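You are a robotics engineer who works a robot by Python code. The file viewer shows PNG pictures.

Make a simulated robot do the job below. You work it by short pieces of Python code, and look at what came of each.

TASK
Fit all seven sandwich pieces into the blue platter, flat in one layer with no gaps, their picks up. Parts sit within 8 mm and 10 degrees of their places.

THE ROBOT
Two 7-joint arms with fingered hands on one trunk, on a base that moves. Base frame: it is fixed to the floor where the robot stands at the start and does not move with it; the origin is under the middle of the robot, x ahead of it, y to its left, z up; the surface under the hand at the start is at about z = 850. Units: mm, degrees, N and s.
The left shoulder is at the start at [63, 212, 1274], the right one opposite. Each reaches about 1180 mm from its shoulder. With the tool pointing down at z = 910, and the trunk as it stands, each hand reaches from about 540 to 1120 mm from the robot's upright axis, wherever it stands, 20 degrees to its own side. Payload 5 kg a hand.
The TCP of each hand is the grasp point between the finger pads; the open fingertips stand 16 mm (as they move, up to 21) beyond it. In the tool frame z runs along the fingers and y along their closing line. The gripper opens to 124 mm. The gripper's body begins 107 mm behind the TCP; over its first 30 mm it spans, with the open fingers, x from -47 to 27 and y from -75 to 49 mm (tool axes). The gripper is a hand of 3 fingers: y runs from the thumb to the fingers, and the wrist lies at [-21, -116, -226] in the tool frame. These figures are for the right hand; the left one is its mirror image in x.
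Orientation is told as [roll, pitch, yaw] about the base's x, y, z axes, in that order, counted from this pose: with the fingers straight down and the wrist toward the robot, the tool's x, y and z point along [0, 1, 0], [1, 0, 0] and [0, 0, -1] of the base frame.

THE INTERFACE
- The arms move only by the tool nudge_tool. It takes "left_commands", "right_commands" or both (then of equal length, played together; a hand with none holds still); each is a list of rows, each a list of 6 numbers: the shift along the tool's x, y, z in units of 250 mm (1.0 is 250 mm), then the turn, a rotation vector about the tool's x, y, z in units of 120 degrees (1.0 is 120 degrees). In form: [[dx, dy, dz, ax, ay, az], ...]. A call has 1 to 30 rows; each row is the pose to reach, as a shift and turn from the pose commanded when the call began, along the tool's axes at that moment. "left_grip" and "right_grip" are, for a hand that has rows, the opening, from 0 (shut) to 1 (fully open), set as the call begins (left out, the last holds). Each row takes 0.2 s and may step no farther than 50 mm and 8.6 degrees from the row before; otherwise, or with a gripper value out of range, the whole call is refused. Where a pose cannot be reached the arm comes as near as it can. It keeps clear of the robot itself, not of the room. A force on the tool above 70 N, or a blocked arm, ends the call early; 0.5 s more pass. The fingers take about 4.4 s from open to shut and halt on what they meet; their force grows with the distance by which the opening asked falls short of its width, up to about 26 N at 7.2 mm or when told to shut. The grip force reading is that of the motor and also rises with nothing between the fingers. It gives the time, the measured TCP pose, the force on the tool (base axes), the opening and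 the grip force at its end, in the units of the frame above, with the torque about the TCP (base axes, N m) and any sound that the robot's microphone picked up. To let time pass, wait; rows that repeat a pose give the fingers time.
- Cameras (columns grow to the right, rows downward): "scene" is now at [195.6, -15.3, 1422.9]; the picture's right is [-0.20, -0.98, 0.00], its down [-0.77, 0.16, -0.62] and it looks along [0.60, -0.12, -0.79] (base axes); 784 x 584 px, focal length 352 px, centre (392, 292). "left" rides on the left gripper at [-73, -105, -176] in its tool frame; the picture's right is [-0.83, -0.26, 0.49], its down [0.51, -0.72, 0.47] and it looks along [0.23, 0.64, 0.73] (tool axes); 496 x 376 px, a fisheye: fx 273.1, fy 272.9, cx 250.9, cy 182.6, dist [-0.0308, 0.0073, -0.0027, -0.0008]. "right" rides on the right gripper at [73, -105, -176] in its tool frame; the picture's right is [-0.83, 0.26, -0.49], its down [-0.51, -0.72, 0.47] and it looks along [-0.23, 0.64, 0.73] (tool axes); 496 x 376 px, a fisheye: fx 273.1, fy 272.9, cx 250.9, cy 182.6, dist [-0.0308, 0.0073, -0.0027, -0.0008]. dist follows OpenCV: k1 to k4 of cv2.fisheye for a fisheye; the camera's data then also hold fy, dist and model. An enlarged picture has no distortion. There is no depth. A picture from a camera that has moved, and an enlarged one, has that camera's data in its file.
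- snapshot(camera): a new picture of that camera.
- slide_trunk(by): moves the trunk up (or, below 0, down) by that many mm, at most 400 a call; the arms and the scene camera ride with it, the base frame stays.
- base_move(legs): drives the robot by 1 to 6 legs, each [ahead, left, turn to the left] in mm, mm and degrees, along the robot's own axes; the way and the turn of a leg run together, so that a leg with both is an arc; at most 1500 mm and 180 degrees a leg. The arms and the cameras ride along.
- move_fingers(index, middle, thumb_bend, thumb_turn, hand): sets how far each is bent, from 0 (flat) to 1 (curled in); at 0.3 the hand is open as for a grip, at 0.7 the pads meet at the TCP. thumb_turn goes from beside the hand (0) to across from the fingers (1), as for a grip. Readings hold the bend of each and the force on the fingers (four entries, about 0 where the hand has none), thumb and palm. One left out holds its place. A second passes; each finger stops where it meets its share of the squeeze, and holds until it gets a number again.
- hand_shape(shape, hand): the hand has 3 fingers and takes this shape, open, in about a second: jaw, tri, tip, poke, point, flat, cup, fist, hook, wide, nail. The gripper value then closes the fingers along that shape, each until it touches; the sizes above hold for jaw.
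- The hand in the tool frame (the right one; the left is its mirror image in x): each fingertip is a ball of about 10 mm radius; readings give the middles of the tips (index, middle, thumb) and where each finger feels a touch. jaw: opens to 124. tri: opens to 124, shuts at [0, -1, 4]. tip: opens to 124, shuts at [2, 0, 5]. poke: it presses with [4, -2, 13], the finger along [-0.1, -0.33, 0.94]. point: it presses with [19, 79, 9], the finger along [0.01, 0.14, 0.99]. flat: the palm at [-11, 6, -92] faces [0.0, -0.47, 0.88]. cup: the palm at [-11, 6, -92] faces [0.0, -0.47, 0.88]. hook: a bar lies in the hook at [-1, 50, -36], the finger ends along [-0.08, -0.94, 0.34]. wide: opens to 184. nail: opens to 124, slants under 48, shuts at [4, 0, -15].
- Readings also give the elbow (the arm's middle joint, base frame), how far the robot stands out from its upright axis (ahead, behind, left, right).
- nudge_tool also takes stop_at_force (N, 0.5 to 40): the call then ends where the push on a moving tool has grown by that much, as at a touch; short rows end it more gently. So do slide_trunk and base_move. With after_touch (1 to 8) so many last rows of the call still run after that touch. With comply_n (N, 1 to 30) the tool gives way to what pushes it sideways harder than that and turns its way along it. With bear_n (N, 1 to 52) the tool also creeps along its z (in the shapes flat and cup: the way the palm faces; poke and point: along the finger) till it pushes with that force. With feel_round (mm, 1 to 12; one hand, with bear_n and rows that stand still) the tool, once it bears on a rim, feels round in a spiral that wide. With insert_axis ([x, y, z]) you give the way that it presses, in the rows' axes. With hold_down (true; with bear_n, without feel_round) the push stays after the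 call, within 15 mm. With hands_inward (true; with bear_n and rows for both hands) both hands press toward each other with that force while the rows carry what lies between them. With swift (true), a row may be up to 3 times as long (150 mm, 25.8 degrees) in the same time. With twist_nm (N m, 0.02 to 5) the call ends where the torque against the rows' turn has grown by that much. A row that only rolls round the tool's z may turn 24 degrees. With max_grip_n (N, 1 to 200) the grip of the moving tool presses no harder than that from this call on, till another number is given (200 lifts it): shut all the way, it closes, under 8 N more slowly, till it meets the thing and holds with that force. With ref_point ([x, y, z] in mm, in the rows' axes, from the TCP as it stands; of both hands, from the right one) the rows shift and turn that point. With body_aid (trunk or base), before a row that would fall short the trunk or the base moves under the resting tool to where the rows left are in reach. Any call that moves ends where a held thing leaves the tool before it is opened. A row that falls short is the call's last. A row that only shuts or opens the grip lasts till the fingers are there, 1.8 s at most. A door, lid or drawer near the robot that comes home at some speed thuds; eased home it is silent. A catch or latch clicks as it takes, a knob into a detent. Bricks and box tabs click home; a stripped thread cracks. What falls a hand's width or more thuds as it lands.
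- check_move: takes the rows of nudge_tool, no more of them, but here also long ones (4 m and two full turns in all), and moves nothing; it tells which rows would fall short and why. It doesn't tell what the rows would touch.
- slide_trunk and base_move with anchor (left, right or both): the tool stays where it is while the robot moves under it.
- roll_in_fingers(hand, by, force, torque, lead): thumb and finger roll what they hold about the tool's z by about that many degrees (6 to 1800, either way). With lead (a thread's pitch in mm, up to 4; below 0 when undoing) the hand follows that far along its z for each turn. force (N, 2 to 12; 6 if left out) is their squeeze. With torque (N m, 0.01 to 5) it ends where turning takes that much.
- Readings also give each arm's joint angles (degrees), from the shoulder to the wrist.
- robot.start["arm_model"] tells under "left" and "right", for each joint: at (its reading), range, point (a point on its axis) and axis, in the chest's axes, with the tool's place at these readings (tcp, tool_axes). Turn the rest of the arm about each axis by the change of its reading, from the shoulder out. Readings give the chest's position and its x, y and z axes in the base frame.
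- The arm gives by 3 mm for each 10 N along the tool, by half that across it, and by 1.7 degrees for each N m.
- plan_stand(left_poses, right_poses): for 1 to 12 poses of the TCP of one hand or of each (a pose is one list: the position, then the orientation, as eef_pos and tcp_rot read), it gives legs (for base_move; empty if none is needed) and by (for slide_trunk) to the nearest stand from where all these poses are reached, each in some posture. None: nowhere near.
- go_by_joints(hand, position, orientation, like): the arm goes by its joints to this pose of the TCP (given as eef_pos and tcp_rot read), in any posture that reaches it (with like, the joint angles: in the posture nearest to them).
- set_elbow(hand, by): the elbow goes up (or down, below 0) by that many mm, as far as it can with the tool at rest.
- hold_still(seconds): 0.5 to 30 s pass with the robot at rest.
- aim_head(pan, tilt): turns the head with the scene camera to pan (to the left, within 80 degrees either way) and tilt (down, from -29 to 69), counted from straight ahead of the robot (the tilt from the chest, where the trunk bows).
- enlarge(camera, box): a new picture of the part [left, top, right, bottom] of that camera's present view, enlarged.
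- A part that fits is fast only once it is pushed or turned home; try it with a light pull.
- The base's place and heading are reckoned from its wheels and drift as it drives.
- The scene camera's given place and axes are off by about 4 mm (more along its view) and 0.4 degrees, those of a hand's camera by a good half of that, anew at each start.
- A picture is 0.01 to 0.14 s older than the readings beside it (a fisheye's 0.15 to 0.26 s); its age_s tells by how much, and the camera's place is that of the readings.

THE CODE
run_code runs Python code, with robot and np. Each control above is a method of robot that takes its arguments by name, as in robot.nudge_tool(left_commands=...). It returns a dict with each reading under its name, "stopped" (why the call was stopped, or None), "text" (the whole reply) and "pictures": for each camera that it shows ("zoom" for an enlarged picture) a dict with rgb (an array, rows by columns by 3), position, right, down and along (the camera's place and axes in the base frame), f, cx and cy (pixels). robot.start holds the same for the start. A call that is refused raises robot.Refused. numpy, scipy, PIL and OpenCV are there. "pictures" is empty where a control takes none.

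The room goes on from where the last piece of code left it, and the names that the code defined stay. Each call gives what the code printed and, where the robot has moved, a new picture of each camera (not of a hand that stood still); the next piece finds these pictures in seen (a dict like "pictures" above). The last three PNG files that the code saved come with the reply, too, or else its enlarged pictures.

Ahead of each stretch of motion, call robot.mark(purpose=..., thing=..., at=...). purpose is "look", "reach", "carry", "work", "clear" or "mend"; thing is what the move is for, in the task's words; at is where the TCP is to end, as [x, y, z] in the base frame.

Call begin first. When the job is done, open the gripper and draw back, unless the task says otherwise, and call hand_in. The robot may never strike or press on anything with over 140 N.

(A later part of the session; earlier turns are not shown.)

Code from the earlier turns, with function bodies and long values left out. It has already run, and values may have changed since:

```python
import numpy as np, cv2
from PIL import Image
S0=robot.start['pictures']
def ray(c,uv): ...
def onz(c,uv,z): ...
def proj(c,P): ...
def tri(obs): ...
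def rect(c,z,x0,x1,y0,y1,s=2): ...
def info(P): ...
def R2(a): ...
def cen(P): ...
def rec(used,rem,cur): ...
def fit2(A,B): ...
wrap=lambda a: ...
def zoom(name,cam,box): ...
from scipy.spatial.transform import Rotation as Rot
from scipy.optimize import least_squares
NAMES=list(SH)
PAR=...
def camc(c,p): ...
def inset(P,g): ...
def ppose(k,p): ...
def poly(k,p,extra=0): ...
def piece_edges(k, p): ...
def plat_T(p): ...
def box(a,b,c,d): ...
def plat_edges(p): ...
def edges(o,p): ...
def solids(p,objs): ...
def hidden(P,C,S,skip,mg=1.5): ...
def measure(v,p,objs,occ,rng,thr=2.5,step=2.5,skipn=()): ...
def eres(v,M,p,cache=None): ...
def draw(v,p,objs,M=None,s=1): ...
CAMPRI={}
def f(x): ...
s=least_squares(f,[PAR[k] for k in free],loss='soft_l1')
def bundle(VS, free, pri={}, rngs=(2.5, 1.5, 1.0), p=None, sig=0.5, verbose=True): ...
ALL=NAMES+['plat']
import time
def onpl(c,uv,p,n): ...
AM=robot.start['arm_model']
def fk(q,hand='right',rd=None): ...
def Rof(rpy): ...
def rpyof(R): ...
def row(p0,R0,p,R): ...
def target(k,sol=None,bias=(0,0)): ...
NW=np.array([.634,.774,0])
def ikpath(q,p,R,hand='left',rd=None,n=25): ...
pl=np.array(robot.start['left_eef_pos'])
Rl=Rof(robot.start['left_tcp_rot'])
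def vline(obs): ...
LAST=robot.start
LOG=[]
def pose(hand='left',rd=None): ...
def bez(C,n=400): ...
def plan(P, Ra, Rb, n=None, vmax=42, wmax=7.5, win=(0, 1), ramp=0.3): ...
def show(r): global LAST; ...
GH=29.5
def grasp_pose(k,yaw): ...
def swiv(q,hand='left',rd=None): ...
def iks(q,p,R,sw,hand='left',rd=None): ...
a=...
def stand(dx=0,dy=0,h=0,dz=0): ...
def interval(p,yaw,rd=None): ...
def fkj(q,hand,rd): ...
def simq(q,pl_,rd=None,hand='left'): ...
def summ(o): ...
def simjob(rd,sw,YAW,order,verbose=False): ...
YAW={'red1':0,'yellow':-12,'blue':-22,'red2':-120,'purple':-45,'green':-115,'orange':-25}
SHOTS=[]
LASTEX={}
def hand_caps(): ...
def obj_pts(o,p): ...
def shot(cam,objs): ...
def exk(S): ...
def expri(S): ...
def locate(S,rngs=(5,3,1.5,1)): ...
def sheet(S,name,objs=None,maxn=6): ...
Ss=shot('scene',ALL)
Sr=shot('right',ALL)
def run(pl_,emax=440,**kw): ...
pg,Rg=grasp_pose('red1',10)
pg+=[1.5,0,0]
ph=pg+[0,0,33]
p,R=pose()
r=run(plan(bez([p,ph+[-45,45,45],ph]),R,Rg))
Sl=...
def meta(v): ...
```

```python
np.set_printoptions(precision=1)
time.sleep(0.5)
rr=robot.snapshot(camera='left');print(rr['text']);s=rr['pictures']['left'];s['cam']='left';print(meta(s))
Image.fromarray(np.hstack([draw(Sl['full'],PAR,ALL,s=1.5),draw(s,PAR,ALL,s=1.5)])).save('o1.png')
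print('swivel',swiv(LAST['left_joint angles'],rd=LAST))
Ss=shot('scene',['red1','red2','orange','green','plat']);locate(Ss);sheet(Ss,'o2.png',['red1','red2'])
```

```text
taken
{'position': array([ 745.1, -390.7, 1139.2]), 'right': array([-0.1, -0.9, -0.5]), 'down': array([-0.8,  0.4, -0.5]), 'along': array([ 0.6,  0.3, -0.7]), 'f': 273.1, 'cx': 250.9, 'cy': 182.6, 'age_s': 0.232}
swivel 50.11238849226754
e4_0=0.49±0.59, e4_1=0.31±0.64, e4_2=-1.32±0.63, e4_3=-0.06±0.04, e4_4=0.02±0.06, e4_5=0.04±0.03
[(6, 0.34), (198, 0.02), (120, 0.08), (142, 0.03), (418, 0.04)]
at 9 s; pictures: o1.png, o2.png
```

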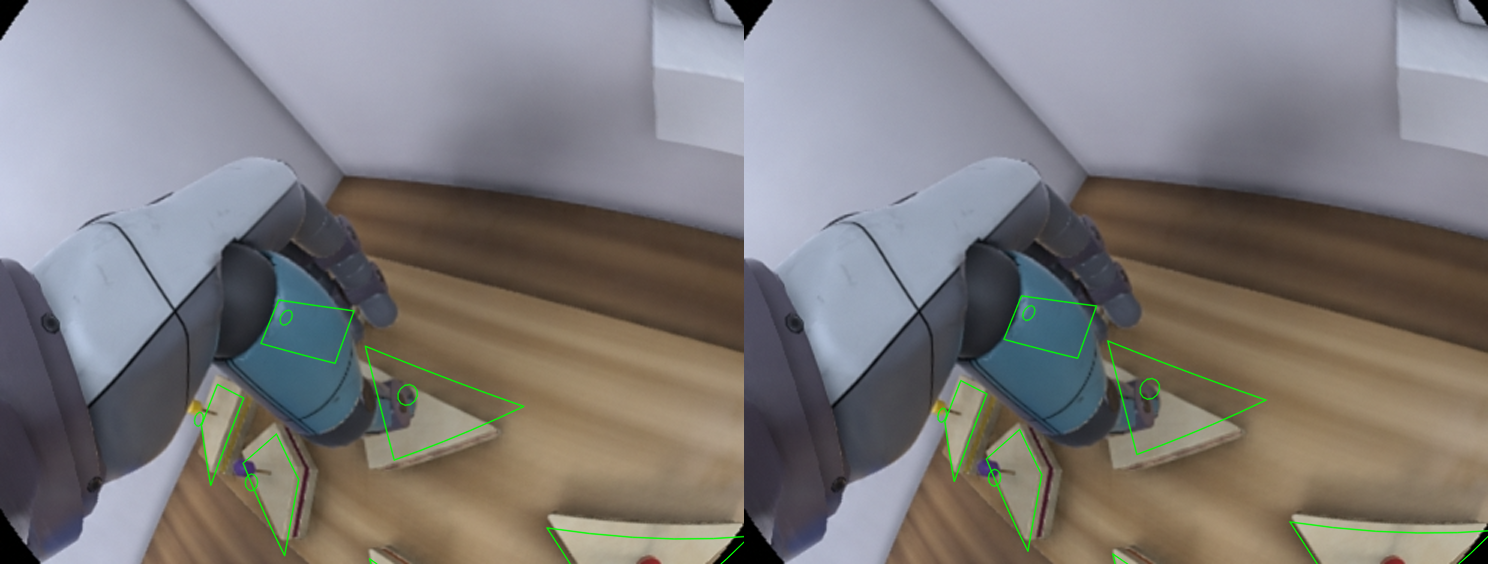

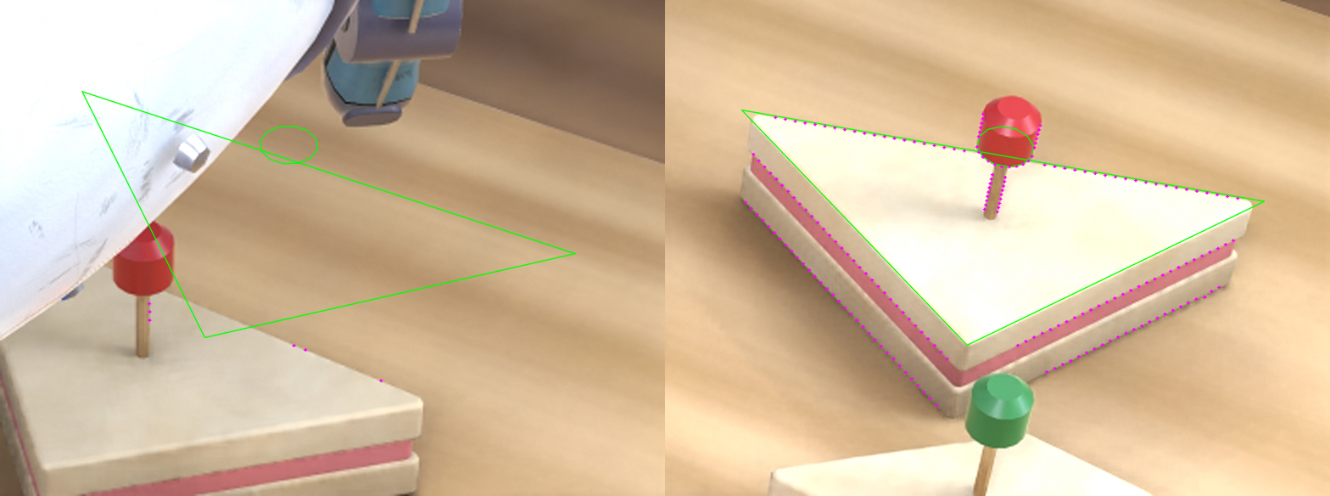

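```python
v=Ss['V'][0][0];c=camc(v,PAR);zt_=PAR['zb']+PAR['h']
b=onz(c,(142,355),zt_);a1=onz(c,(44,467),zt_);a2=onz(c,(423,400),zt_);print('old',PAR['red1x'],PAR['red1y'],PAR['red1t'],'new',b,np.degrees(np.arctan2(*(a2-a1)[1::-1])))
PAR.update(red1x=b[0],red1y=b[1],red1t=np.degrees(np.arctan2(*(a2-a1)[1::-1])))
r=show(robot.hold_still(seconds=0.5))
LASTEX['left']=np.array([PAR['e0_%d'%i] for i in range(6)])
Sr=shot('right',ALL);locate(Sr)
Ss=shot('scene',ALL);locate(Ss)
Sl=shot('left',NAMES)
Image.fromarray(np.hstack([draw(Sl['full'],PAR,ALL,s=1.6),draw(Sr['full'],PAR,ALL,s=1.6)])).save('o1.png')
sheet(Sr,'o2.png');sheet(Ss,'o3.png',['red1'])
```

```text
old 831.7180882568978 -295.95142848189244 -82.9294334145246 new [ 813.1 -252.5  892.8] -86.80959240307982
t 9.9 stopped None {'eef_pos': [833.6, -300.6, 961.9], 'tcp_rot': [0.0, 0.0, 9.7], 'wrist_force': [-1.5, 0.0, -0.7], 'mean force': [0.26, -0.39, -0.15], 'torque': [-0.01, 0.0, -0.01], 'grip_width': 34.1, 'grasp_force': 0.0, 'bend': [0.59, 0.59, 0.6, 1.0], 'finger forces': [0.1, 0.0, 0.0, 0.0, 0.0, 0.0], 'fingertips': [[-8.2, 26.0, 4.7], [14.5, 27.7, 4.8], [0.2, -27.6, 2.7]], 'joint angles': [69.2, -4.9, -61.9, 58.8, 16.0, -80.5, 63.9], 'elbow': [431.6, 39.0, 1155.6]} elbow offs 304 chest [-8.9, -100.2, 1376.5] {'stops so far': 1}
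e5_0=0.14±0.57, e5_1=-0.83±0.45, e5_2=-1.10±0.42, e5_3=-0.09±0.05, e5_4=0.08±0.06, e5_5=0.13±0.02
[(62, 0.04), (116, 0.07), (77, 0.04), (8, 0.41), (135, 0.02), (304, 0.04)]
e6_0=0.26±0.58, e6_1=0.06±0.61, e6_2=-1.09±0.62, e6_3=-0.05±0.04, e6_4=0.02±0.06, e6_5=0.04±0.02
[(22, 0.05), (120, 0.07), (142, 0.03), (13, 0.18), (198, 0.02), (420, 0.04)]
at 10 s; pictures: scene, o1.png, o2.png, o3.png
```

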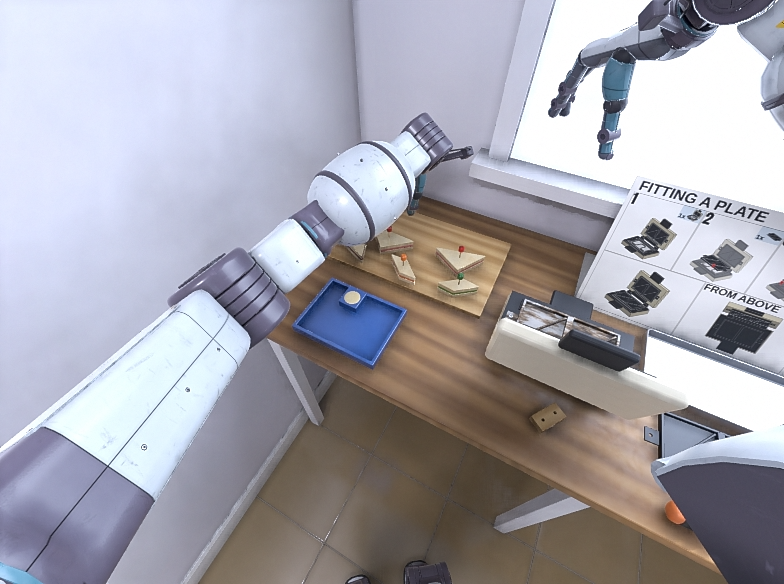

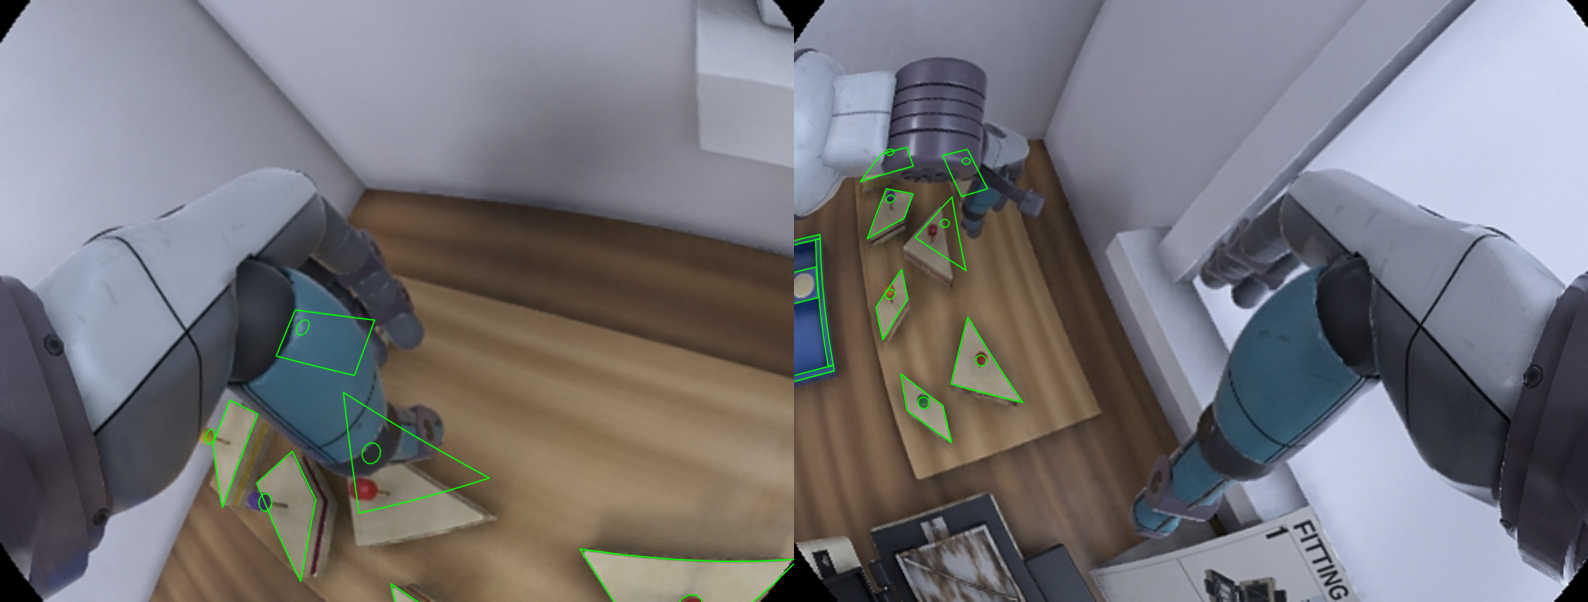

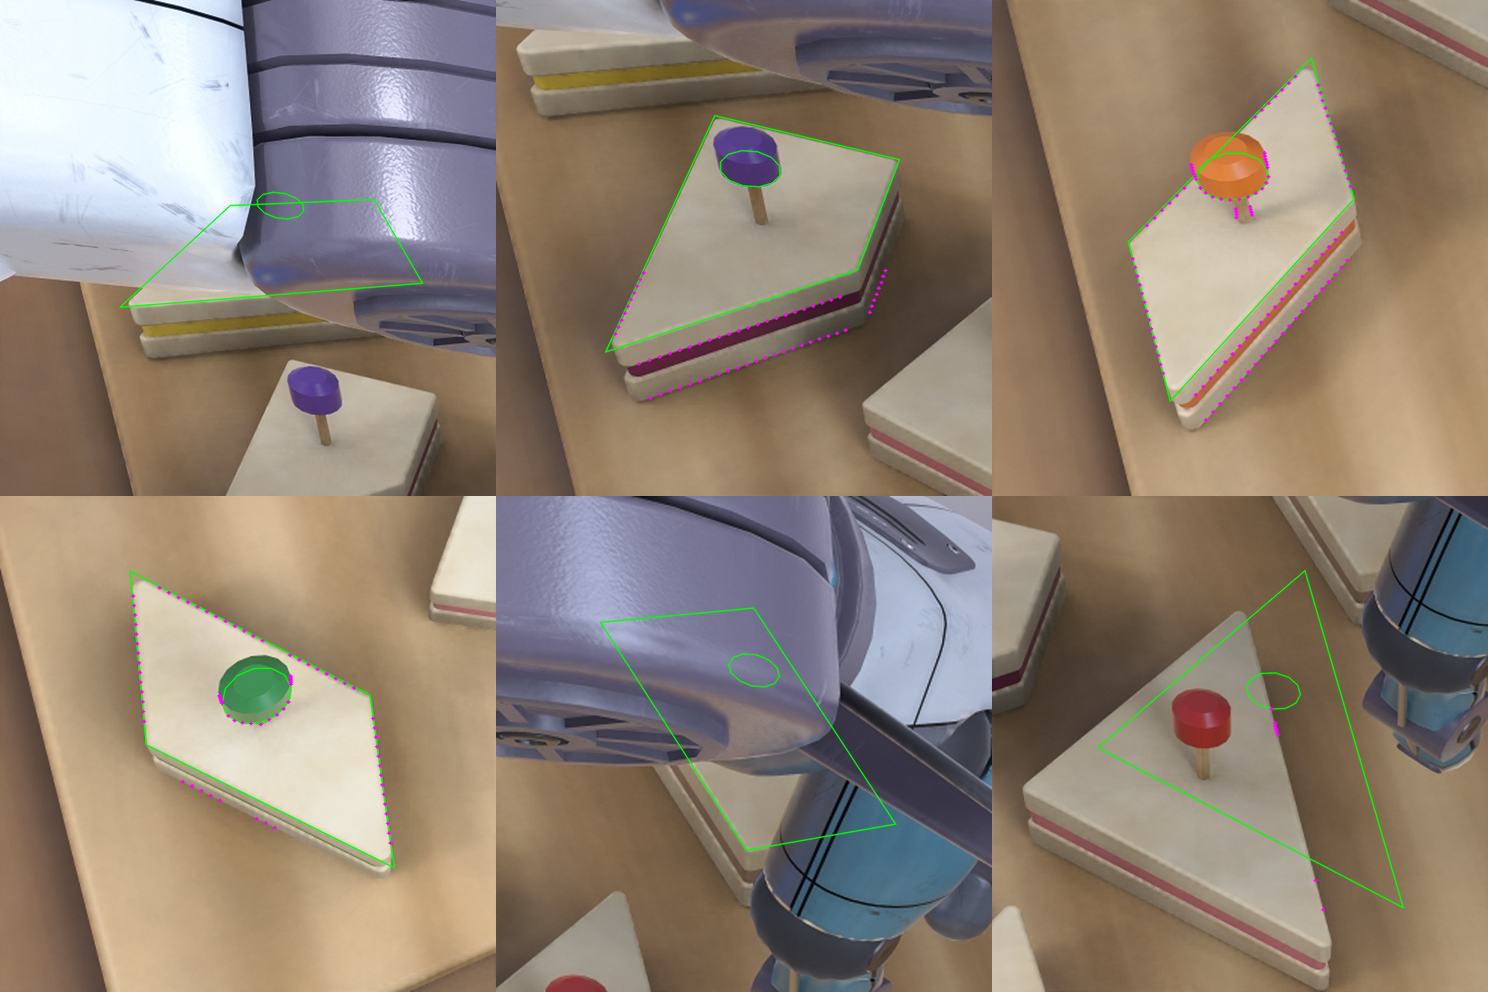

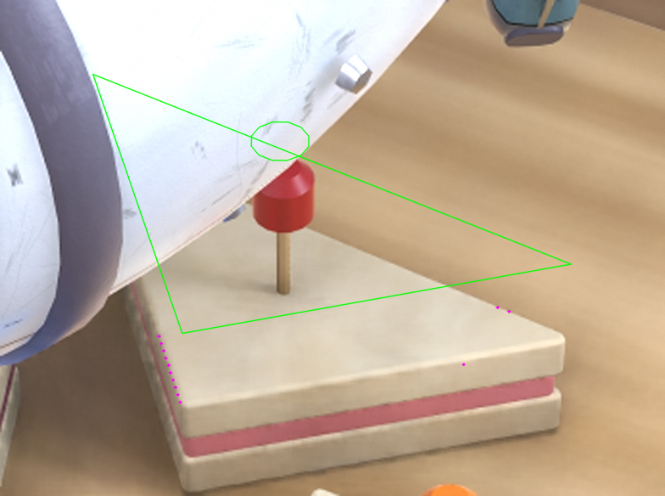

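```python
v=[x for x in Ss['V'] if x[1]==['red1']][0][0];c=camc(v,PAR);k_=584/496
b=onz(c,(283*k_,292*k_),zt_);print(b);PAR.update(red1x=b[0],red1y=b[1])
def shot(cam,objs):
    s=robot.snapshot(camera=cam)['pictures'][cam];ex='e%d_'%len(SHOTS);s.update(cam=cam,ex=ex)
    for i in range(6): PAR[ex+str(i)]=LASTEX.get(cam,np.zeros(6))[i]
    c=camc(s,PAR);H,W=s['rgb'].shape[:2];V=[];caps=hand_caps()
    if cam=='left': caps=caps[:6]
    for o in objs:
        P=obj_pts(o,PAR);uv=proj(c,P);lo=np.maximum(uv.min(0)-6,0);hi=np.minimum(uv.max(0)+6,[W,H]);m=uv.mean(0)
        if (hi-lo).min()<25: continue
        if cam=='left' and o!='plat' and m[0]<205 and (105<m[1]<260 or m[0]<100): continue
        bs=[[*lo,*hi]]
        if o=='plat' and cam=='left':
            lo[0]=max(lo[0],110);m=(lo+hi)/2
            if hi[0]-lo[0]<25: continue
            bs=[[lo[0],lo[1],m[0],m[1]],[m[0],lo[1],hi[0],m[1]],[lo[0],m[1],m[0],hi[1]],[m[0],m[1],hi[0],hi[1]]] if (hi-lo).min()>120 else [[*lo,*hi]]
        for b in bs:
            v=robot.enlarge(camera=cam,box=[int(round(x)) for x in b])['pictures']['zoom'];v.update(cam=cam,ex=ex,caps=caps);V.append((v,[o],ALL))
    S={'cam':cam,'ex':ex,'full':s,'V':V,'rd':LOG[-1]};SHOTS.append(S);return S
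Sl=shot('left',NAMES)
def joint(SS,free,rngs=(4,2,1.2,.8),pri={},verbose=True):
    V=sum([S['V'] for S in SS],[]);pr=dict(pri);fr=list(free)
    for S in SS: pr.update(expri(S));fr+=exk(S)
    M=bundle(V,fr,pr,rngs,verbose=verbose);i=0
    for S in SS:
        S['M']=M[i:i+len(S['V'])];i+=len(S['V']);LASTEX[S['cam']]=np.array([PAR[k] for k in exk(S)]);S['fit']=camc(S['full'],PAR)
joint([Sl,Ss,Sr],['red1x','red1y','red1t']);sheet(Sl,'o1.png')
for S in (SHOTS[0],Sl):
    p,R=pose('left',S['rd']);print('given cam in tool',R.T@(S['full']['position']-p),'fit',R.T@(camc(S['full'],PAR)['position']-p))
print(Rl.T@(S0['left']['position']-pl))
# costs along the elbow's free swing
lim=np.array(AM['left']['range']);mid=lim.mean(1);half=np.diff(lim,axis=1)[:,0]/2
for p,R in (pose(),(np.array([581,-42,960.]),Rof([0,0,-30])),(np.array([857,-90,927.]),Rof([0,0,-10]))):
    q=LAST['left_joint angles']
    for sw in range(20,100,10):
        q=iks(q,p,R,sw,rd=LAST);x=(q-mid)/half;print(sw,q,round((x**2).sum(),2),round((x**4).sum(),2),round(np.abs(x).max(),2),round(fk(q,'left',LAST)[2][3]@NW))
```

```text
[ 789.6 -248.4  892.8]
red1x=789.85±0.08, red1y=-248.55±0.07, red1t=-87.46±0.10, e8_0=-2.97±0.69, e8_1=-0.14±0.41, e8_2=0.27±0.34, e8_3=-0.26±0.09, e8_4=-0.02±0.15, e8_5=0.07±0.04, e6_0=-0.08±0.43, e6_1=-0.19±0.58, e6_2=-1.33±0.52, e6_3=-0.04±0.04, e6_4=-0.01±0.04, e6_5=0.05±0.02, e5_0=0.38±0.50, e5_1=-0.92±0.42, e5_2=-1.16±0.40, e5_3=-0.08±0.05, e5_4=0.10±0.05, e5_5=0.13±0.02
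[(18, 0.08), (119, 0.03), (83, 0.05), (131, 0.06), (22, 0.04), (120, 0.07), (142, 0.03), (141, 0.05), (198, 0.03), (420, 0.02), (62, 0.02), (116, 0.05), (83, 0.04), (166, 0.03), (135, 0.03), (304, 0.04)]
given cam in tool [ -74.5 -103.  -174.9] fit [ -73.7 -104.3 -175.5]
given cam in tool [ -73.1 -104.5 -176.2] fit [ -72.2 -106.6 -176.7]
[ -74.1 -106.2 -176.5]
20 [ 58.2 -14.  -37.   58.9  -7.7 -81.5  48.5] 1.49 0.9 0.89 220
30 [ 61.4 -10.4 -45.2  58.9   0.2 -81.8  53.6] 1.47 0.8 0.85 251
40 [ 65.   -7.3 -53.4  58.9   8.1 -81.5  58.8] 1.47 0.73 0.82 279
50 [ 69.   -4.8 -61.8  58.9  15.9 -80.4  63.8] 1.49 0.67 0.79 304
60 [ 73.3  -2.9 -70.4  58.9  23.6 -78.7  68.7] 1.53 0.64 0.76 324
70 [ 77.9  -1.6 -79.   58.9  31.2 -76.3  73.3] 1.6 0.63 0.75 339
80 [ 82.6  -1.1 -87.7  58.9  38.7 -73.4  77.7] 1.68 0.65 0.74 349
90 [ 87.3  -1.3 -96.4  58.9  46.  -70.   81.7] 1.79 0.7 0.74 353
20 [ 24.9  14.2 -20.4 120.3  22.8 -91.7   1.8] 1.49 0.7 0.8 279
30 [ 28.4  21.9 -27.  120.3  27.2 -87.9   9.9] 1.35 0.59 0.76 336
40 [ 33.2  29.1 -34.5 120.3  31.1 -83.6  17.7] 1.25 0.5 0.73 389
50 [ 39.4  35.6 -43.4 120.3  34.3 -78.7  25.3] 1.17 0.44 0.68 438
60 [ 47.4  41.1 -53.8 120.3  37.  -73.5  32.8] 1.13 0.39 0.67 481
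70 [ 57.3  45.3 -66.1 120.3  39.  -68.   40.3] 1.15 0.37 0.67 516
80 [ 68.9  47.7 -80.1 120.3  40.2 -62.3  47.9] 1.22 0.38 0.67 542
90 [ 81.4  48.1 -94.9 120.3  40.6 -56.4  55.9] 1.36 0.45 0.67 559
20 [ 50.4   3.2 -25.9  72.6  10.9 -73.5  14.9] 0.93 0.4 0.69 319
30 [ 53.3   8.1 -34.4  72.5  17.  -72.   21.1] 0.88 0.32 0.63 355
40 [ 56.9  12.5 -43.3  72.5  22.9 -69.9  27.2] 0.84 0.26 0.61 389
50 [ 61.2  16.3 -52.6  72.5  28.6 -67.3  33.2] 0.83 0.22 0.59 420
60 [ 66.3  19.4 -62.4  72.5  34.1 -64.1  38.9] 0.85 0.2 0.56 446
70 [ 71.9  21.6 -72.6  72.5  39.5 -60.4  44.5] 0.9 0.2 0.53 467
80 [ 77.9  22.8 -83.1  72.5  44.6 -56.3  49.8] 0.98 0.22 0.57 482
90 [ 84.1  22.9 -93.7  72.5  49.4 -51.8  55. ] 1.09 0.28 0.64 490
at 10 s; pictures: o1.png
```

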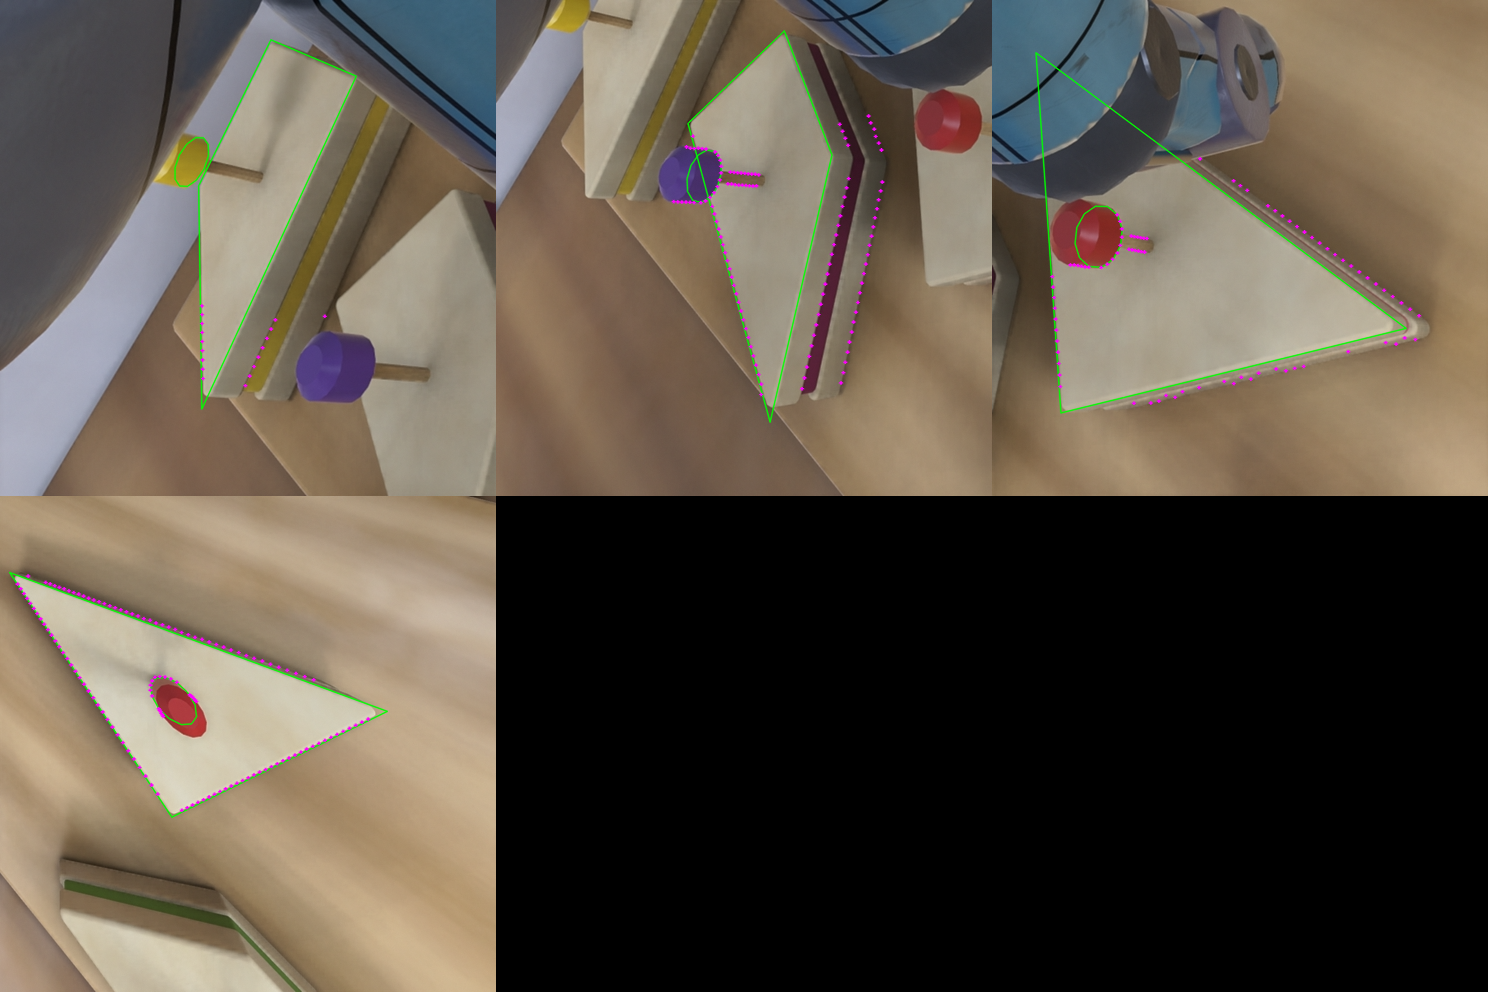

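```python
def Mof(c):
    U,_,Vt=np.linalg.svd(np.stack([c['right'],c['down'],c['along']],1));return U@Vt
for i in (0,1,2): SHOTS[i]['fit']=camc(SHOTS[i]['full'],PAR)
CAL=[(k,0,dict(S0[k],cam=k),camc(dict(S0[k],cam=k),PAR)) for k in S0]+[(S['cam'],1,S['full'],S['fit']) for S in (SHOTS[0],SHOTS[1],SHOTS[2],Sl)]
def calib():
    def f(x):
        r=[];m=dict(zip(CAMPRI,x[:18]))
        for k,e,g,ft in CAL:
            g=dict(g);g.pop('ex',None);c=camc(g,m);t=x[19:22]+(np.r_[x[23:25],0] if e else 0);Rz=Rot.from_euler('z',x[22]+e*x[25],degrees=True).as_matrix();o=np.array([600,-150,900.])
            r+=list((o+t+Rz@(ft['position']-o)*(1+x[18])-c['position'])/.5)+list(np.degrees(Rot.from_matrix(Rz@Mof(ft)@Mof(c).T).as_rotvec())/.08)
        return np.r_[r,[m[k]/CAMPRI[k][1] for k in CAMPRI],x[23:25]/3,x[25]/.3]
    s=least_squares(f,np.zeros(26));sd=np.sqrt(np.diag(np.linalg.inv(s.jac.T@s.jac)))
    with np.printoptions(precision=3): print(s.x[:18].reshape(3,6),'\nscale,t,th,odo',s.x[18:],'\n',sd[18:]);print(s.fun[:6*len(CAL)].reshape(-1,6).round(1))
calib()
MR=Rot.from_matrix([Rl.T@Mof(S0['left'])]+[pose('left',S['rd'])[1].T@Mof(S['full']) for S in (SHOTS[0],Sl)]).mean().as_matrix();MP=np.array([-73.3,-104.8,-176])
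def tcp_of(c):
    R=Mof(c)@MR.T;return c['position']-R@MP,R
for S in (SHOTS[0],Sl):
    for c in (S['full'],S['fit']):
        p,R=tcp_of(c);print(p,rpyof(R))
def tips_img(S,Sl,pad=28):
    p,R=tcp_of(Sl['fit']);T_=p+np.array(LAST['left_fingertips'])@R.T;c=camc(S['full'],PAR);uv=proj(c,T_);d=pad*c['f']/np.linalg.norm(p-c['position'])
    v=robot.enlarge(camera=S['cam'],box=[int(x) for x in (*(uv.min(0)-d),*(uv.max(0)+d))])['pictures']['zoom'];v.update(cam=S['cam'],ex=S['ex']);c=camc(v,PAR);im=np.ascontiguousarray(v['rgb']).copy()
    for t in T_:
        a=np.cross(t-c['position'],[0,0,1]);a/=np.linalg.norm(a);b=np.cross(t-c['position'],a);b/=np.linalg.norm(b)
        cv2.polylines(im,[np.int32(proj(c,[t+10*(a*np.cos(x)+b*np.sin(x)) for x in np.arange(0,6.28,.2)])*16)],True,(0,255,0),1,cv2.LINE_AA,4)
    return cv2.resize(im,(int(im.shape[1]*496/im.shape[0]),496))
Image.fromarray(np.hstack([tips_img(S,Sl) for S in (Sl,Sr,Ss)])).save('o1.png')
for hand in ('left','right'):
    a,b=LOG[2],LOG[3];q=np.array(a[hand+'_joint angles']);pa,Ra,_,_=fkj(q,hand,b);pb,Rb,_,_=fkj(b[hand+'_joint angles'],hand,b)
    print(simq(q,plan(bez([pa,pb]),Ra,Rb,n=15),b,hand)[-1,:7],b[hand+'_joint angles'])
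```

```text
[[ 0.916 -2.632  1.823  0.126  0.008 -0.352]
 [-1.257  0.507  0.195 -0.197  0.102 -0.232]
 [-0.417  1.891 -1.252  0.058 -0.047  0.029]] 
scale,t,th,odo [ 0.003  0.09   0.436 -1.034  0.087  1.356  0.6   -0.053] 
 [0.002 1.471 1.202 1.687 0.086 0.441 0.495 0.052]
[[-1.1 -0.5  0.9  0.2  0.   0. ]
 [ 0.5  0.5  0.   0.5 -0.8 -0.7]
 [ 0.7  0.  -0.4  1.8 -0.3 -0.2]
 [-0.6  0.9  0.4 -0.7  0.8  0.7]
 [ 1.2  0.4 -0.8 -0.4 -0.1  0.2]
 [-0.7 -0.6 -0.2 -0.3  0.7  0.8]
 [ 0.  -0.8  0.1 -1.5 -0.3  0.1]]
[604.3 -58.4 976.7] [0.3 0.3 0.6]
[602.  -57.9 976.7] [0.1 0.6 0.8]
[ 833.7 -300.3  962.1] [0.  0.  9.7]
[ 830.9 -300.3  961.9] [-0.2  0.2  9.9]
[ 37.2  21.8 -39.5 119.4  10.8 -99.2  45.2] [37.3, 21.9, -39.6, 119.4, 10.9, -99.2, 45.3]
[  52.4   69.5  -21.7  113.  -113.3   84.5 -152.9] [57.0, 72.7, -28.7, 113.0, -111.3, 81.0, -151.5]
at 10 s; pictures: o1.png
```

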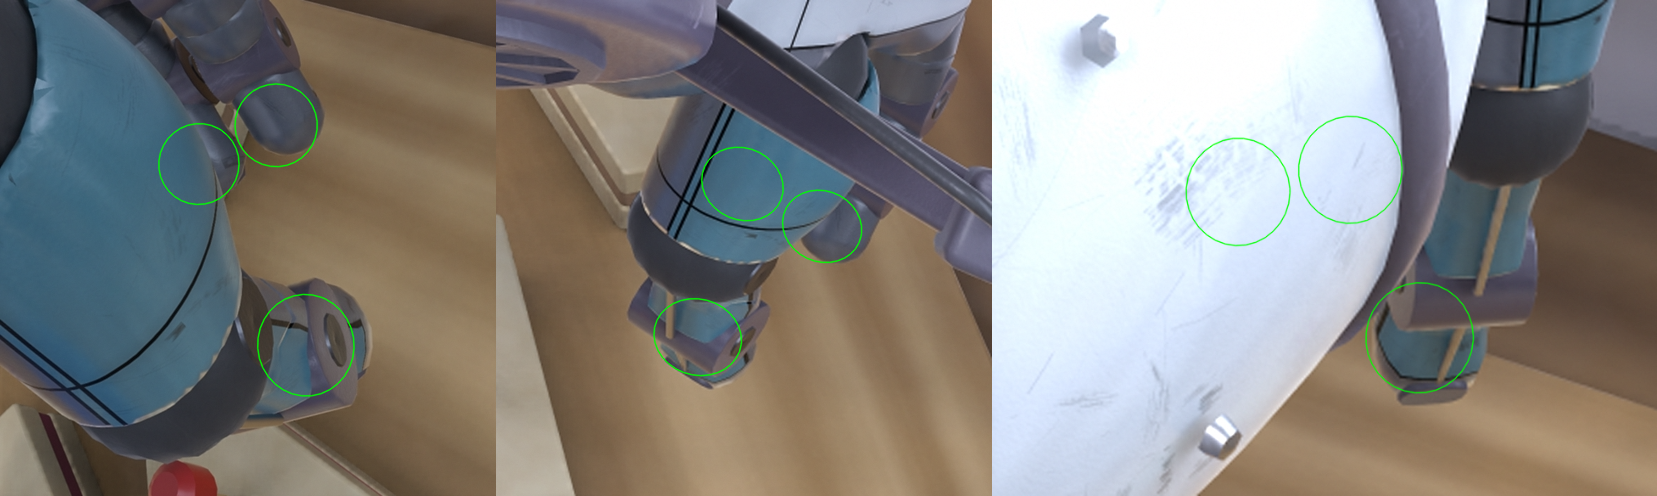

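```python
OFF=np.array([.9,1.2,-.5]);HEAD=np.array([3.7,2,4.])
def grasp_pose(k,yaw):
    R=Rof([0,0,yaw]);_,t=ppose(k,PAR);return t+OFF+[0,0,GH]-R@HEAD,R
def tipclear(pl_,tips=None):
    tips=np.array(LAST['left_fingertips'] if tips is None else tips);m={};pl_=[pose()]+pl_
    for (a,Ra),(b,Rb) in zip(pl_,pl_[1:]):
        for s in (.25,.5,.75,1):
            T_=(a+tips@Ra.T)*(1-s)+(b+tips@Rb.T)*s-OFF
            for k in NAMES:
                t=ppose(k,PAR)[1];d=np.hypot(np.maximum(np.linalg.norm(T_[:,:2]-t[:2],axis=1)-6.8,0),np.maximum(T_[:,2]-t[2]-39,0))-10.5;m[k]=min(m.get(k,99),d.min())
    return {k:round(float(v),1) for k,v in m.items() if v<20}
p,R=pose();pg,Rg=grasp_pose('red1',16);a=pg+[0,0,42]
pl_=plan(bez([p,a,a,pg+[0,0,25],pg]),R,Rg,n=9,win=(0,.7),ramp=.4);print(tipclear(pl_))
robot.mark(purpose='reach',thing='red triangle sandwich piece (its pick)',at=pg.tolist())
r=run(pl_);print(pg)
Sl=shot('left',NAMES);Sr=shot('right',['red1','red2','orange','green']);Ss=shot('scene',['red1','red2','orange','green','plat'])
joint([Sl,Sr,Ss],['red1x','red1y','red1t']);print(tcp_of(Sl['full'])[0])
Image.fromarray(np.hstack([tips_img(S,Sl) for S in (Sl,Sr,Ss)])).save('o1.png')
```

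```text
{'red1': 9.5}
rows 9 sim q2min -5 q4 59..72 q6min -89 elbow 337 wrist 223 bulge 251 end [ 63.4   1.5 -62.7  70.7  12.6 -87.   71.3 332.2]
t 12.2 stopped None {'eef_pos': [790.0, -250.8, 924.1], 'tcp_rot': [0.0, 0.0, 16.4], 'wrist_force': [0.3, -0.4, -0.4], 'torque': [-0.02, -0.01, 0.03], 'grip_width': 34.1, 'grasp_force': 0.1, 'bend': [0.59, 0.59, 0.6, 1.0], 'finger forces': [0.0, 0.0, 0.0, 0.0, 0.1, 0.0], 'fingertips': [[-8.2, 26.0, 4.7], [14.5, 27.7, 4.8], [0.2, -27.6, 2.7]], 'joint angles': [67.6, 3.4, -69.9, 70.8, 18.8, -85.9, 76.6], 'elbow': [431.0, 106.5, 1134.8]} elbow offs 356 chest [-8.6, -100.2, 1376.3] {"left joints allow a turn about the tool's z of": [130.0, -70.0], 'stops so far': 1}
[ 789.8 -251.5  925.8]
red1x=789.80±0.11, red1y=-248.67±0.13, red1t=-87.48±0.12, e9_0=-2.71±0.25, e9_1=0.85±0.55, e9_2=3.89±0.17, e9_3=-0.14±0.13, e9_4=-0.11±0.07, e9_5=0.12±0.02, e10_0=0.27±1.10, e10_1=-0.14±0.92, e10_2=-0.53±0.70, e10_3=-0.12±0.10, e10_4=0.08±0.13, e10_5=0.13±0.03, e11_0=0.15±0.47, e11_1=0.34±0.57, e11_2=-0.85±0.54, e11_3=-0.06±0.03, e11_4=0.02±0.05, e11_5=0.05±0.02
[(70, 0.04), (80, 0.07), (82, 0.01), (89, 0.02), (93, 0.04), (133, 0.04), (94, 0.04), (82, 0.03), (89, 0.06), (198, 0.04), (120, 0.07), (142, 0.04), (448, 0.02)]
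[ 789.2 -251.5  922.4]
at 12 s; pictures: scene, left, o1.png
```

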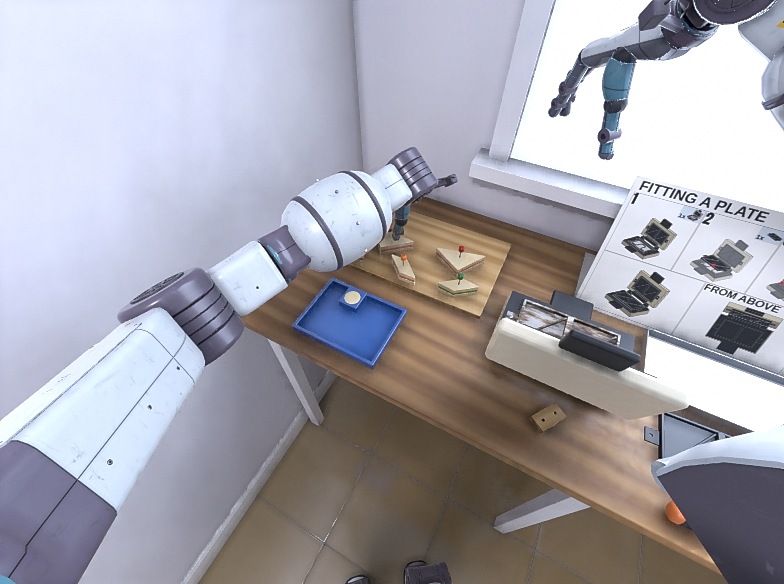

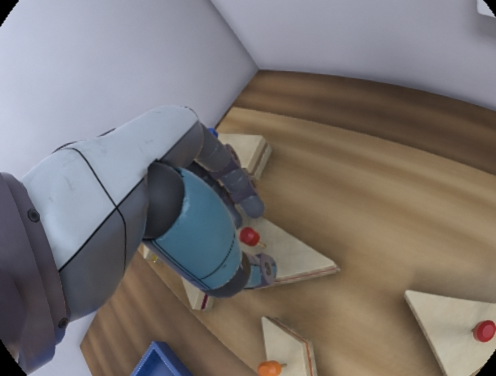

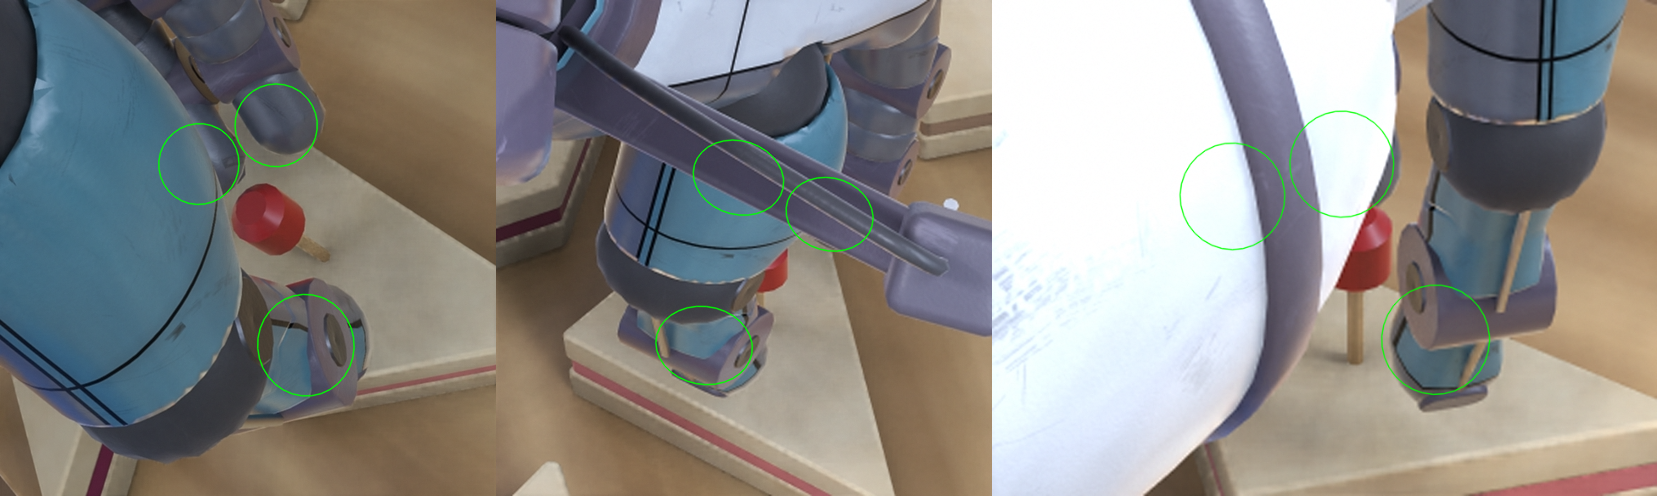

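```python
robot.mark(purpose='reach',thing='red triangle sandwich piece (its pick)',at=pg.tolist())
r=show(robot.nudge_tool(left_commands=[[0,0,-1.2/250,0,0,0]]*3,left_grip=0,max_grip_n=10))
print(r['text'])
```

```text
t 13.2 stopped None {'eef_pos': [788.3, -251.1, 925.6], 'tcp_rot': [0.0, 0.0, 16.4], 'wrist_force': [-1.0, 0.6, 0.5], 'mean force': [-0.32, 0.35, -0.01], 'torque': [0.01, 0.05, 0.0], 'grip_width': 13.4, 'grasp_force': 0.1, 'bend': [0.66, 0.66, 0.66, 1.0], 'finger forces': [0.0, 0.0, 0.1, 0.0, 0.0, 0.0], 'fingertips': [[-8.0, 15.2, 5.5], [14.7, 16.0, 4.9], [-0.4, -16.1, 3.8]], 'joint angles': [67.6, 3.4, -69.8, 70.9, 18.9, -86.0, 76.6], 'elbow': [431.0, 106.5, 1134.8]} elbow offs 356 chest [-8.6, -100.3, 1376.3] {"left joints allow a turn about the tool's z of": [130.0, -70.0], 'stops so far': 1}
t: 13.2
left_eef_pos: [788.3, -251.1, 925.6]
left_tcp_rot: [0.0, 0.0, 16.4]
left_wrist_force: [-1.0, 0.6, 0.5]
left_mean force: [-0.32, 0.35, -0.01]
left_torque: [0.01, 0.05, 0.0]
left_grip_width: 13.4
left_grasp_force: 0.1
left_shape: jaw
left_bend: [0.66, 0.66, 0.66, 1.0]
left_finger forces: [0.0, 0.0, 0.1, 0.0, 0.0, 0.0]
left_fingertips: [[-8.0, 15.2, 5.5], [14.7, 16.0, 4.9], [-0.4, -16.1, 3.8]]
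left_joint angles: [67.6, 3.4, -69.8, 70.9, 18.9, -86.0, 76.6]
left_elbow: [431.0, 106.5, 1134.8]
right_eef_pos: [622.8, -544.8, 1241.5]
right_tcp_rot: [0.0, -0.3, 2.4]
right_wrist_force: [-0.3, 0.3, 0.1]
right_mean force: [0.14, 0.13, 0.08]
right_torque: [-0.01, -0.02, 0.0]
right_grip_width: 123.8
right_grasp_force: 0.1
right_shape: jaw
right_bend: [0.3, 0.3, 0.3, 0.97]
right_finger forces: [0.1, 0.0, 0.0, 0.0, 0.0, 0.0]
right_fingertips: [[8.5, 70.9, 3.8], [-16.7, 71.5, 5.3], [-0.4, -71.9, 1.5]]
right_joint angles: [57.1, 72.7, -28.7, 113.1, -111.2, 81.0, -151.5]
right_elbow: [148.9, -765.0, 1292.9]
left joints allow a turn about the tool's z of: [130.0, -70.0]
trunk travel left (down, up): [-556.0, 8.0]
robot x, y, heading: [2.0, -98.1, -0.3]
stands out: [852.0, 260.0, 296.0, 754.0]
chest position: [-8.6, -100.3, 1376.3]
chest axes: [[0.9885, -0.0017, -0.1514], [0.0017, 1.0, 0.0], [0.1514, -0.0002, 0.9885]]
head pan, tilt: [-11.6, 52.0]
stops so far: 1
at 13 s; pictures: scene, left
```

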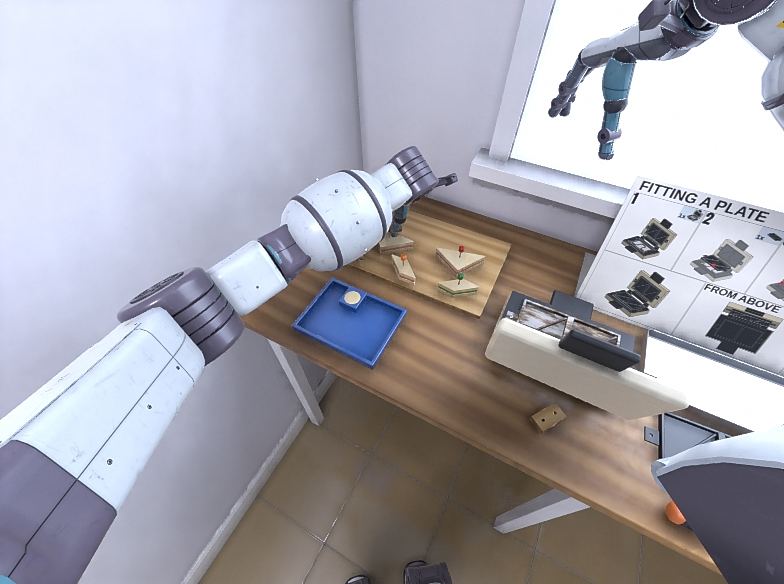

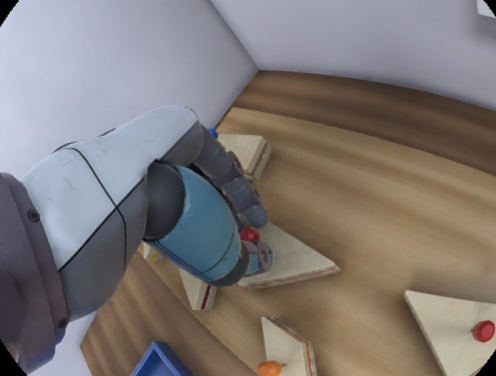

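```python
r=show(robot.hold_still(seconds=0.6))
LASTEX['left']=np.array([-2.6,0,0.3,-.2,0,.1])
def six(k): return [k+s for s in 'xyztab']
Sl=shot('left',ALL);Sr=shot('right',['red1','red2','orange','green']);Ss=shot('scene',['red1','red2','orange','green','plat'])
joint([Sl,Sr,Ss],six('red1'));print(tcp_of(Sl['full'])[0])
Image.fromarray(np.hstack([tips_img(S,Sl) for S in (Sl,Sr,Ss)])).save('o1.png');sheet(Sl,'o2.png',['red1'])
```

```text
t 14.0 stopped None {'eef_pos': [788.2, -251.3, 925.2], 'tcp_rot': [0.0, 0.0, 16.4], 'wrist_force': [-0.3, -1.0, 0.4], 'mean force': [-0.12, 0.09, 0.58], 'torque': [0.02, -0.02, -0.02], 'grip_width': 6.8, 'grasp_force': 7.1, 'bend': [0.7, 0.68, 0.68, 1.0], 'finger forces': [3.0, 2.8, 0.0, 0.1, 5.6, 0.0], 'fingertips': [[-8.9, 11.6, 3.2], [15.9, 12.9, 3.8], [-0.7, -11.4, 2.8]], 'touch': [[-2.6, 7.2, 4.1], [10.2, 8.0, 3.9], [1.6, -2.9, 3.5]], 'joint angles': [67.6, 3.4, -69.8, 70.9, 18.9, -86.0, 76.6], 'elbow': [431.0, 106.5, 1134.8]} elbow offs 356 chest [-8.4, -100.4, 1376.2] {'stops so far': 1}
red1x=786.43±0.22, red1y=-250.95±0.44, red1z=1.68±0.35, red1t=-87.65±0.30, red1a=-2.02±0.63, red1b=-18.32±0.76, e12_0=-2.87±0.16, e12_1=0.54±0.20, e12_2=1.50±0.16, e12_3=-0.08±0.04, e12_4=0.03±0.04, e12_5=0.09±0.02, e13_0=0.34±1.32, e13_1=0.44±0.99, e13_2=-1.20±0.75, e13_3=-0.18±0.11, e13_4=0.10±0.15, e13_5=0.13±0.04, e14_0=0.25±0.57, e14_1=0.54±0.58, e14_2=-0.80±0.62, e14_3=-0.08±0.03, e14_4=0.03±0.06, e14_5=0.05±0.02
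[(72, 0.04), (85, 0.04), (29, 0.03), (91, 0.03), (187, 0.04), (15, 0.16), (132, 0.03), (94, 0.04), (83, 0.03), (80, 0.08), (198, 0.04), (120, 0.06), (142, 0.04), (448, 0.02)]
[ 789.8 -251.8  925.7]
at 14 s; pictures: scene, o1.png, o2.png
```

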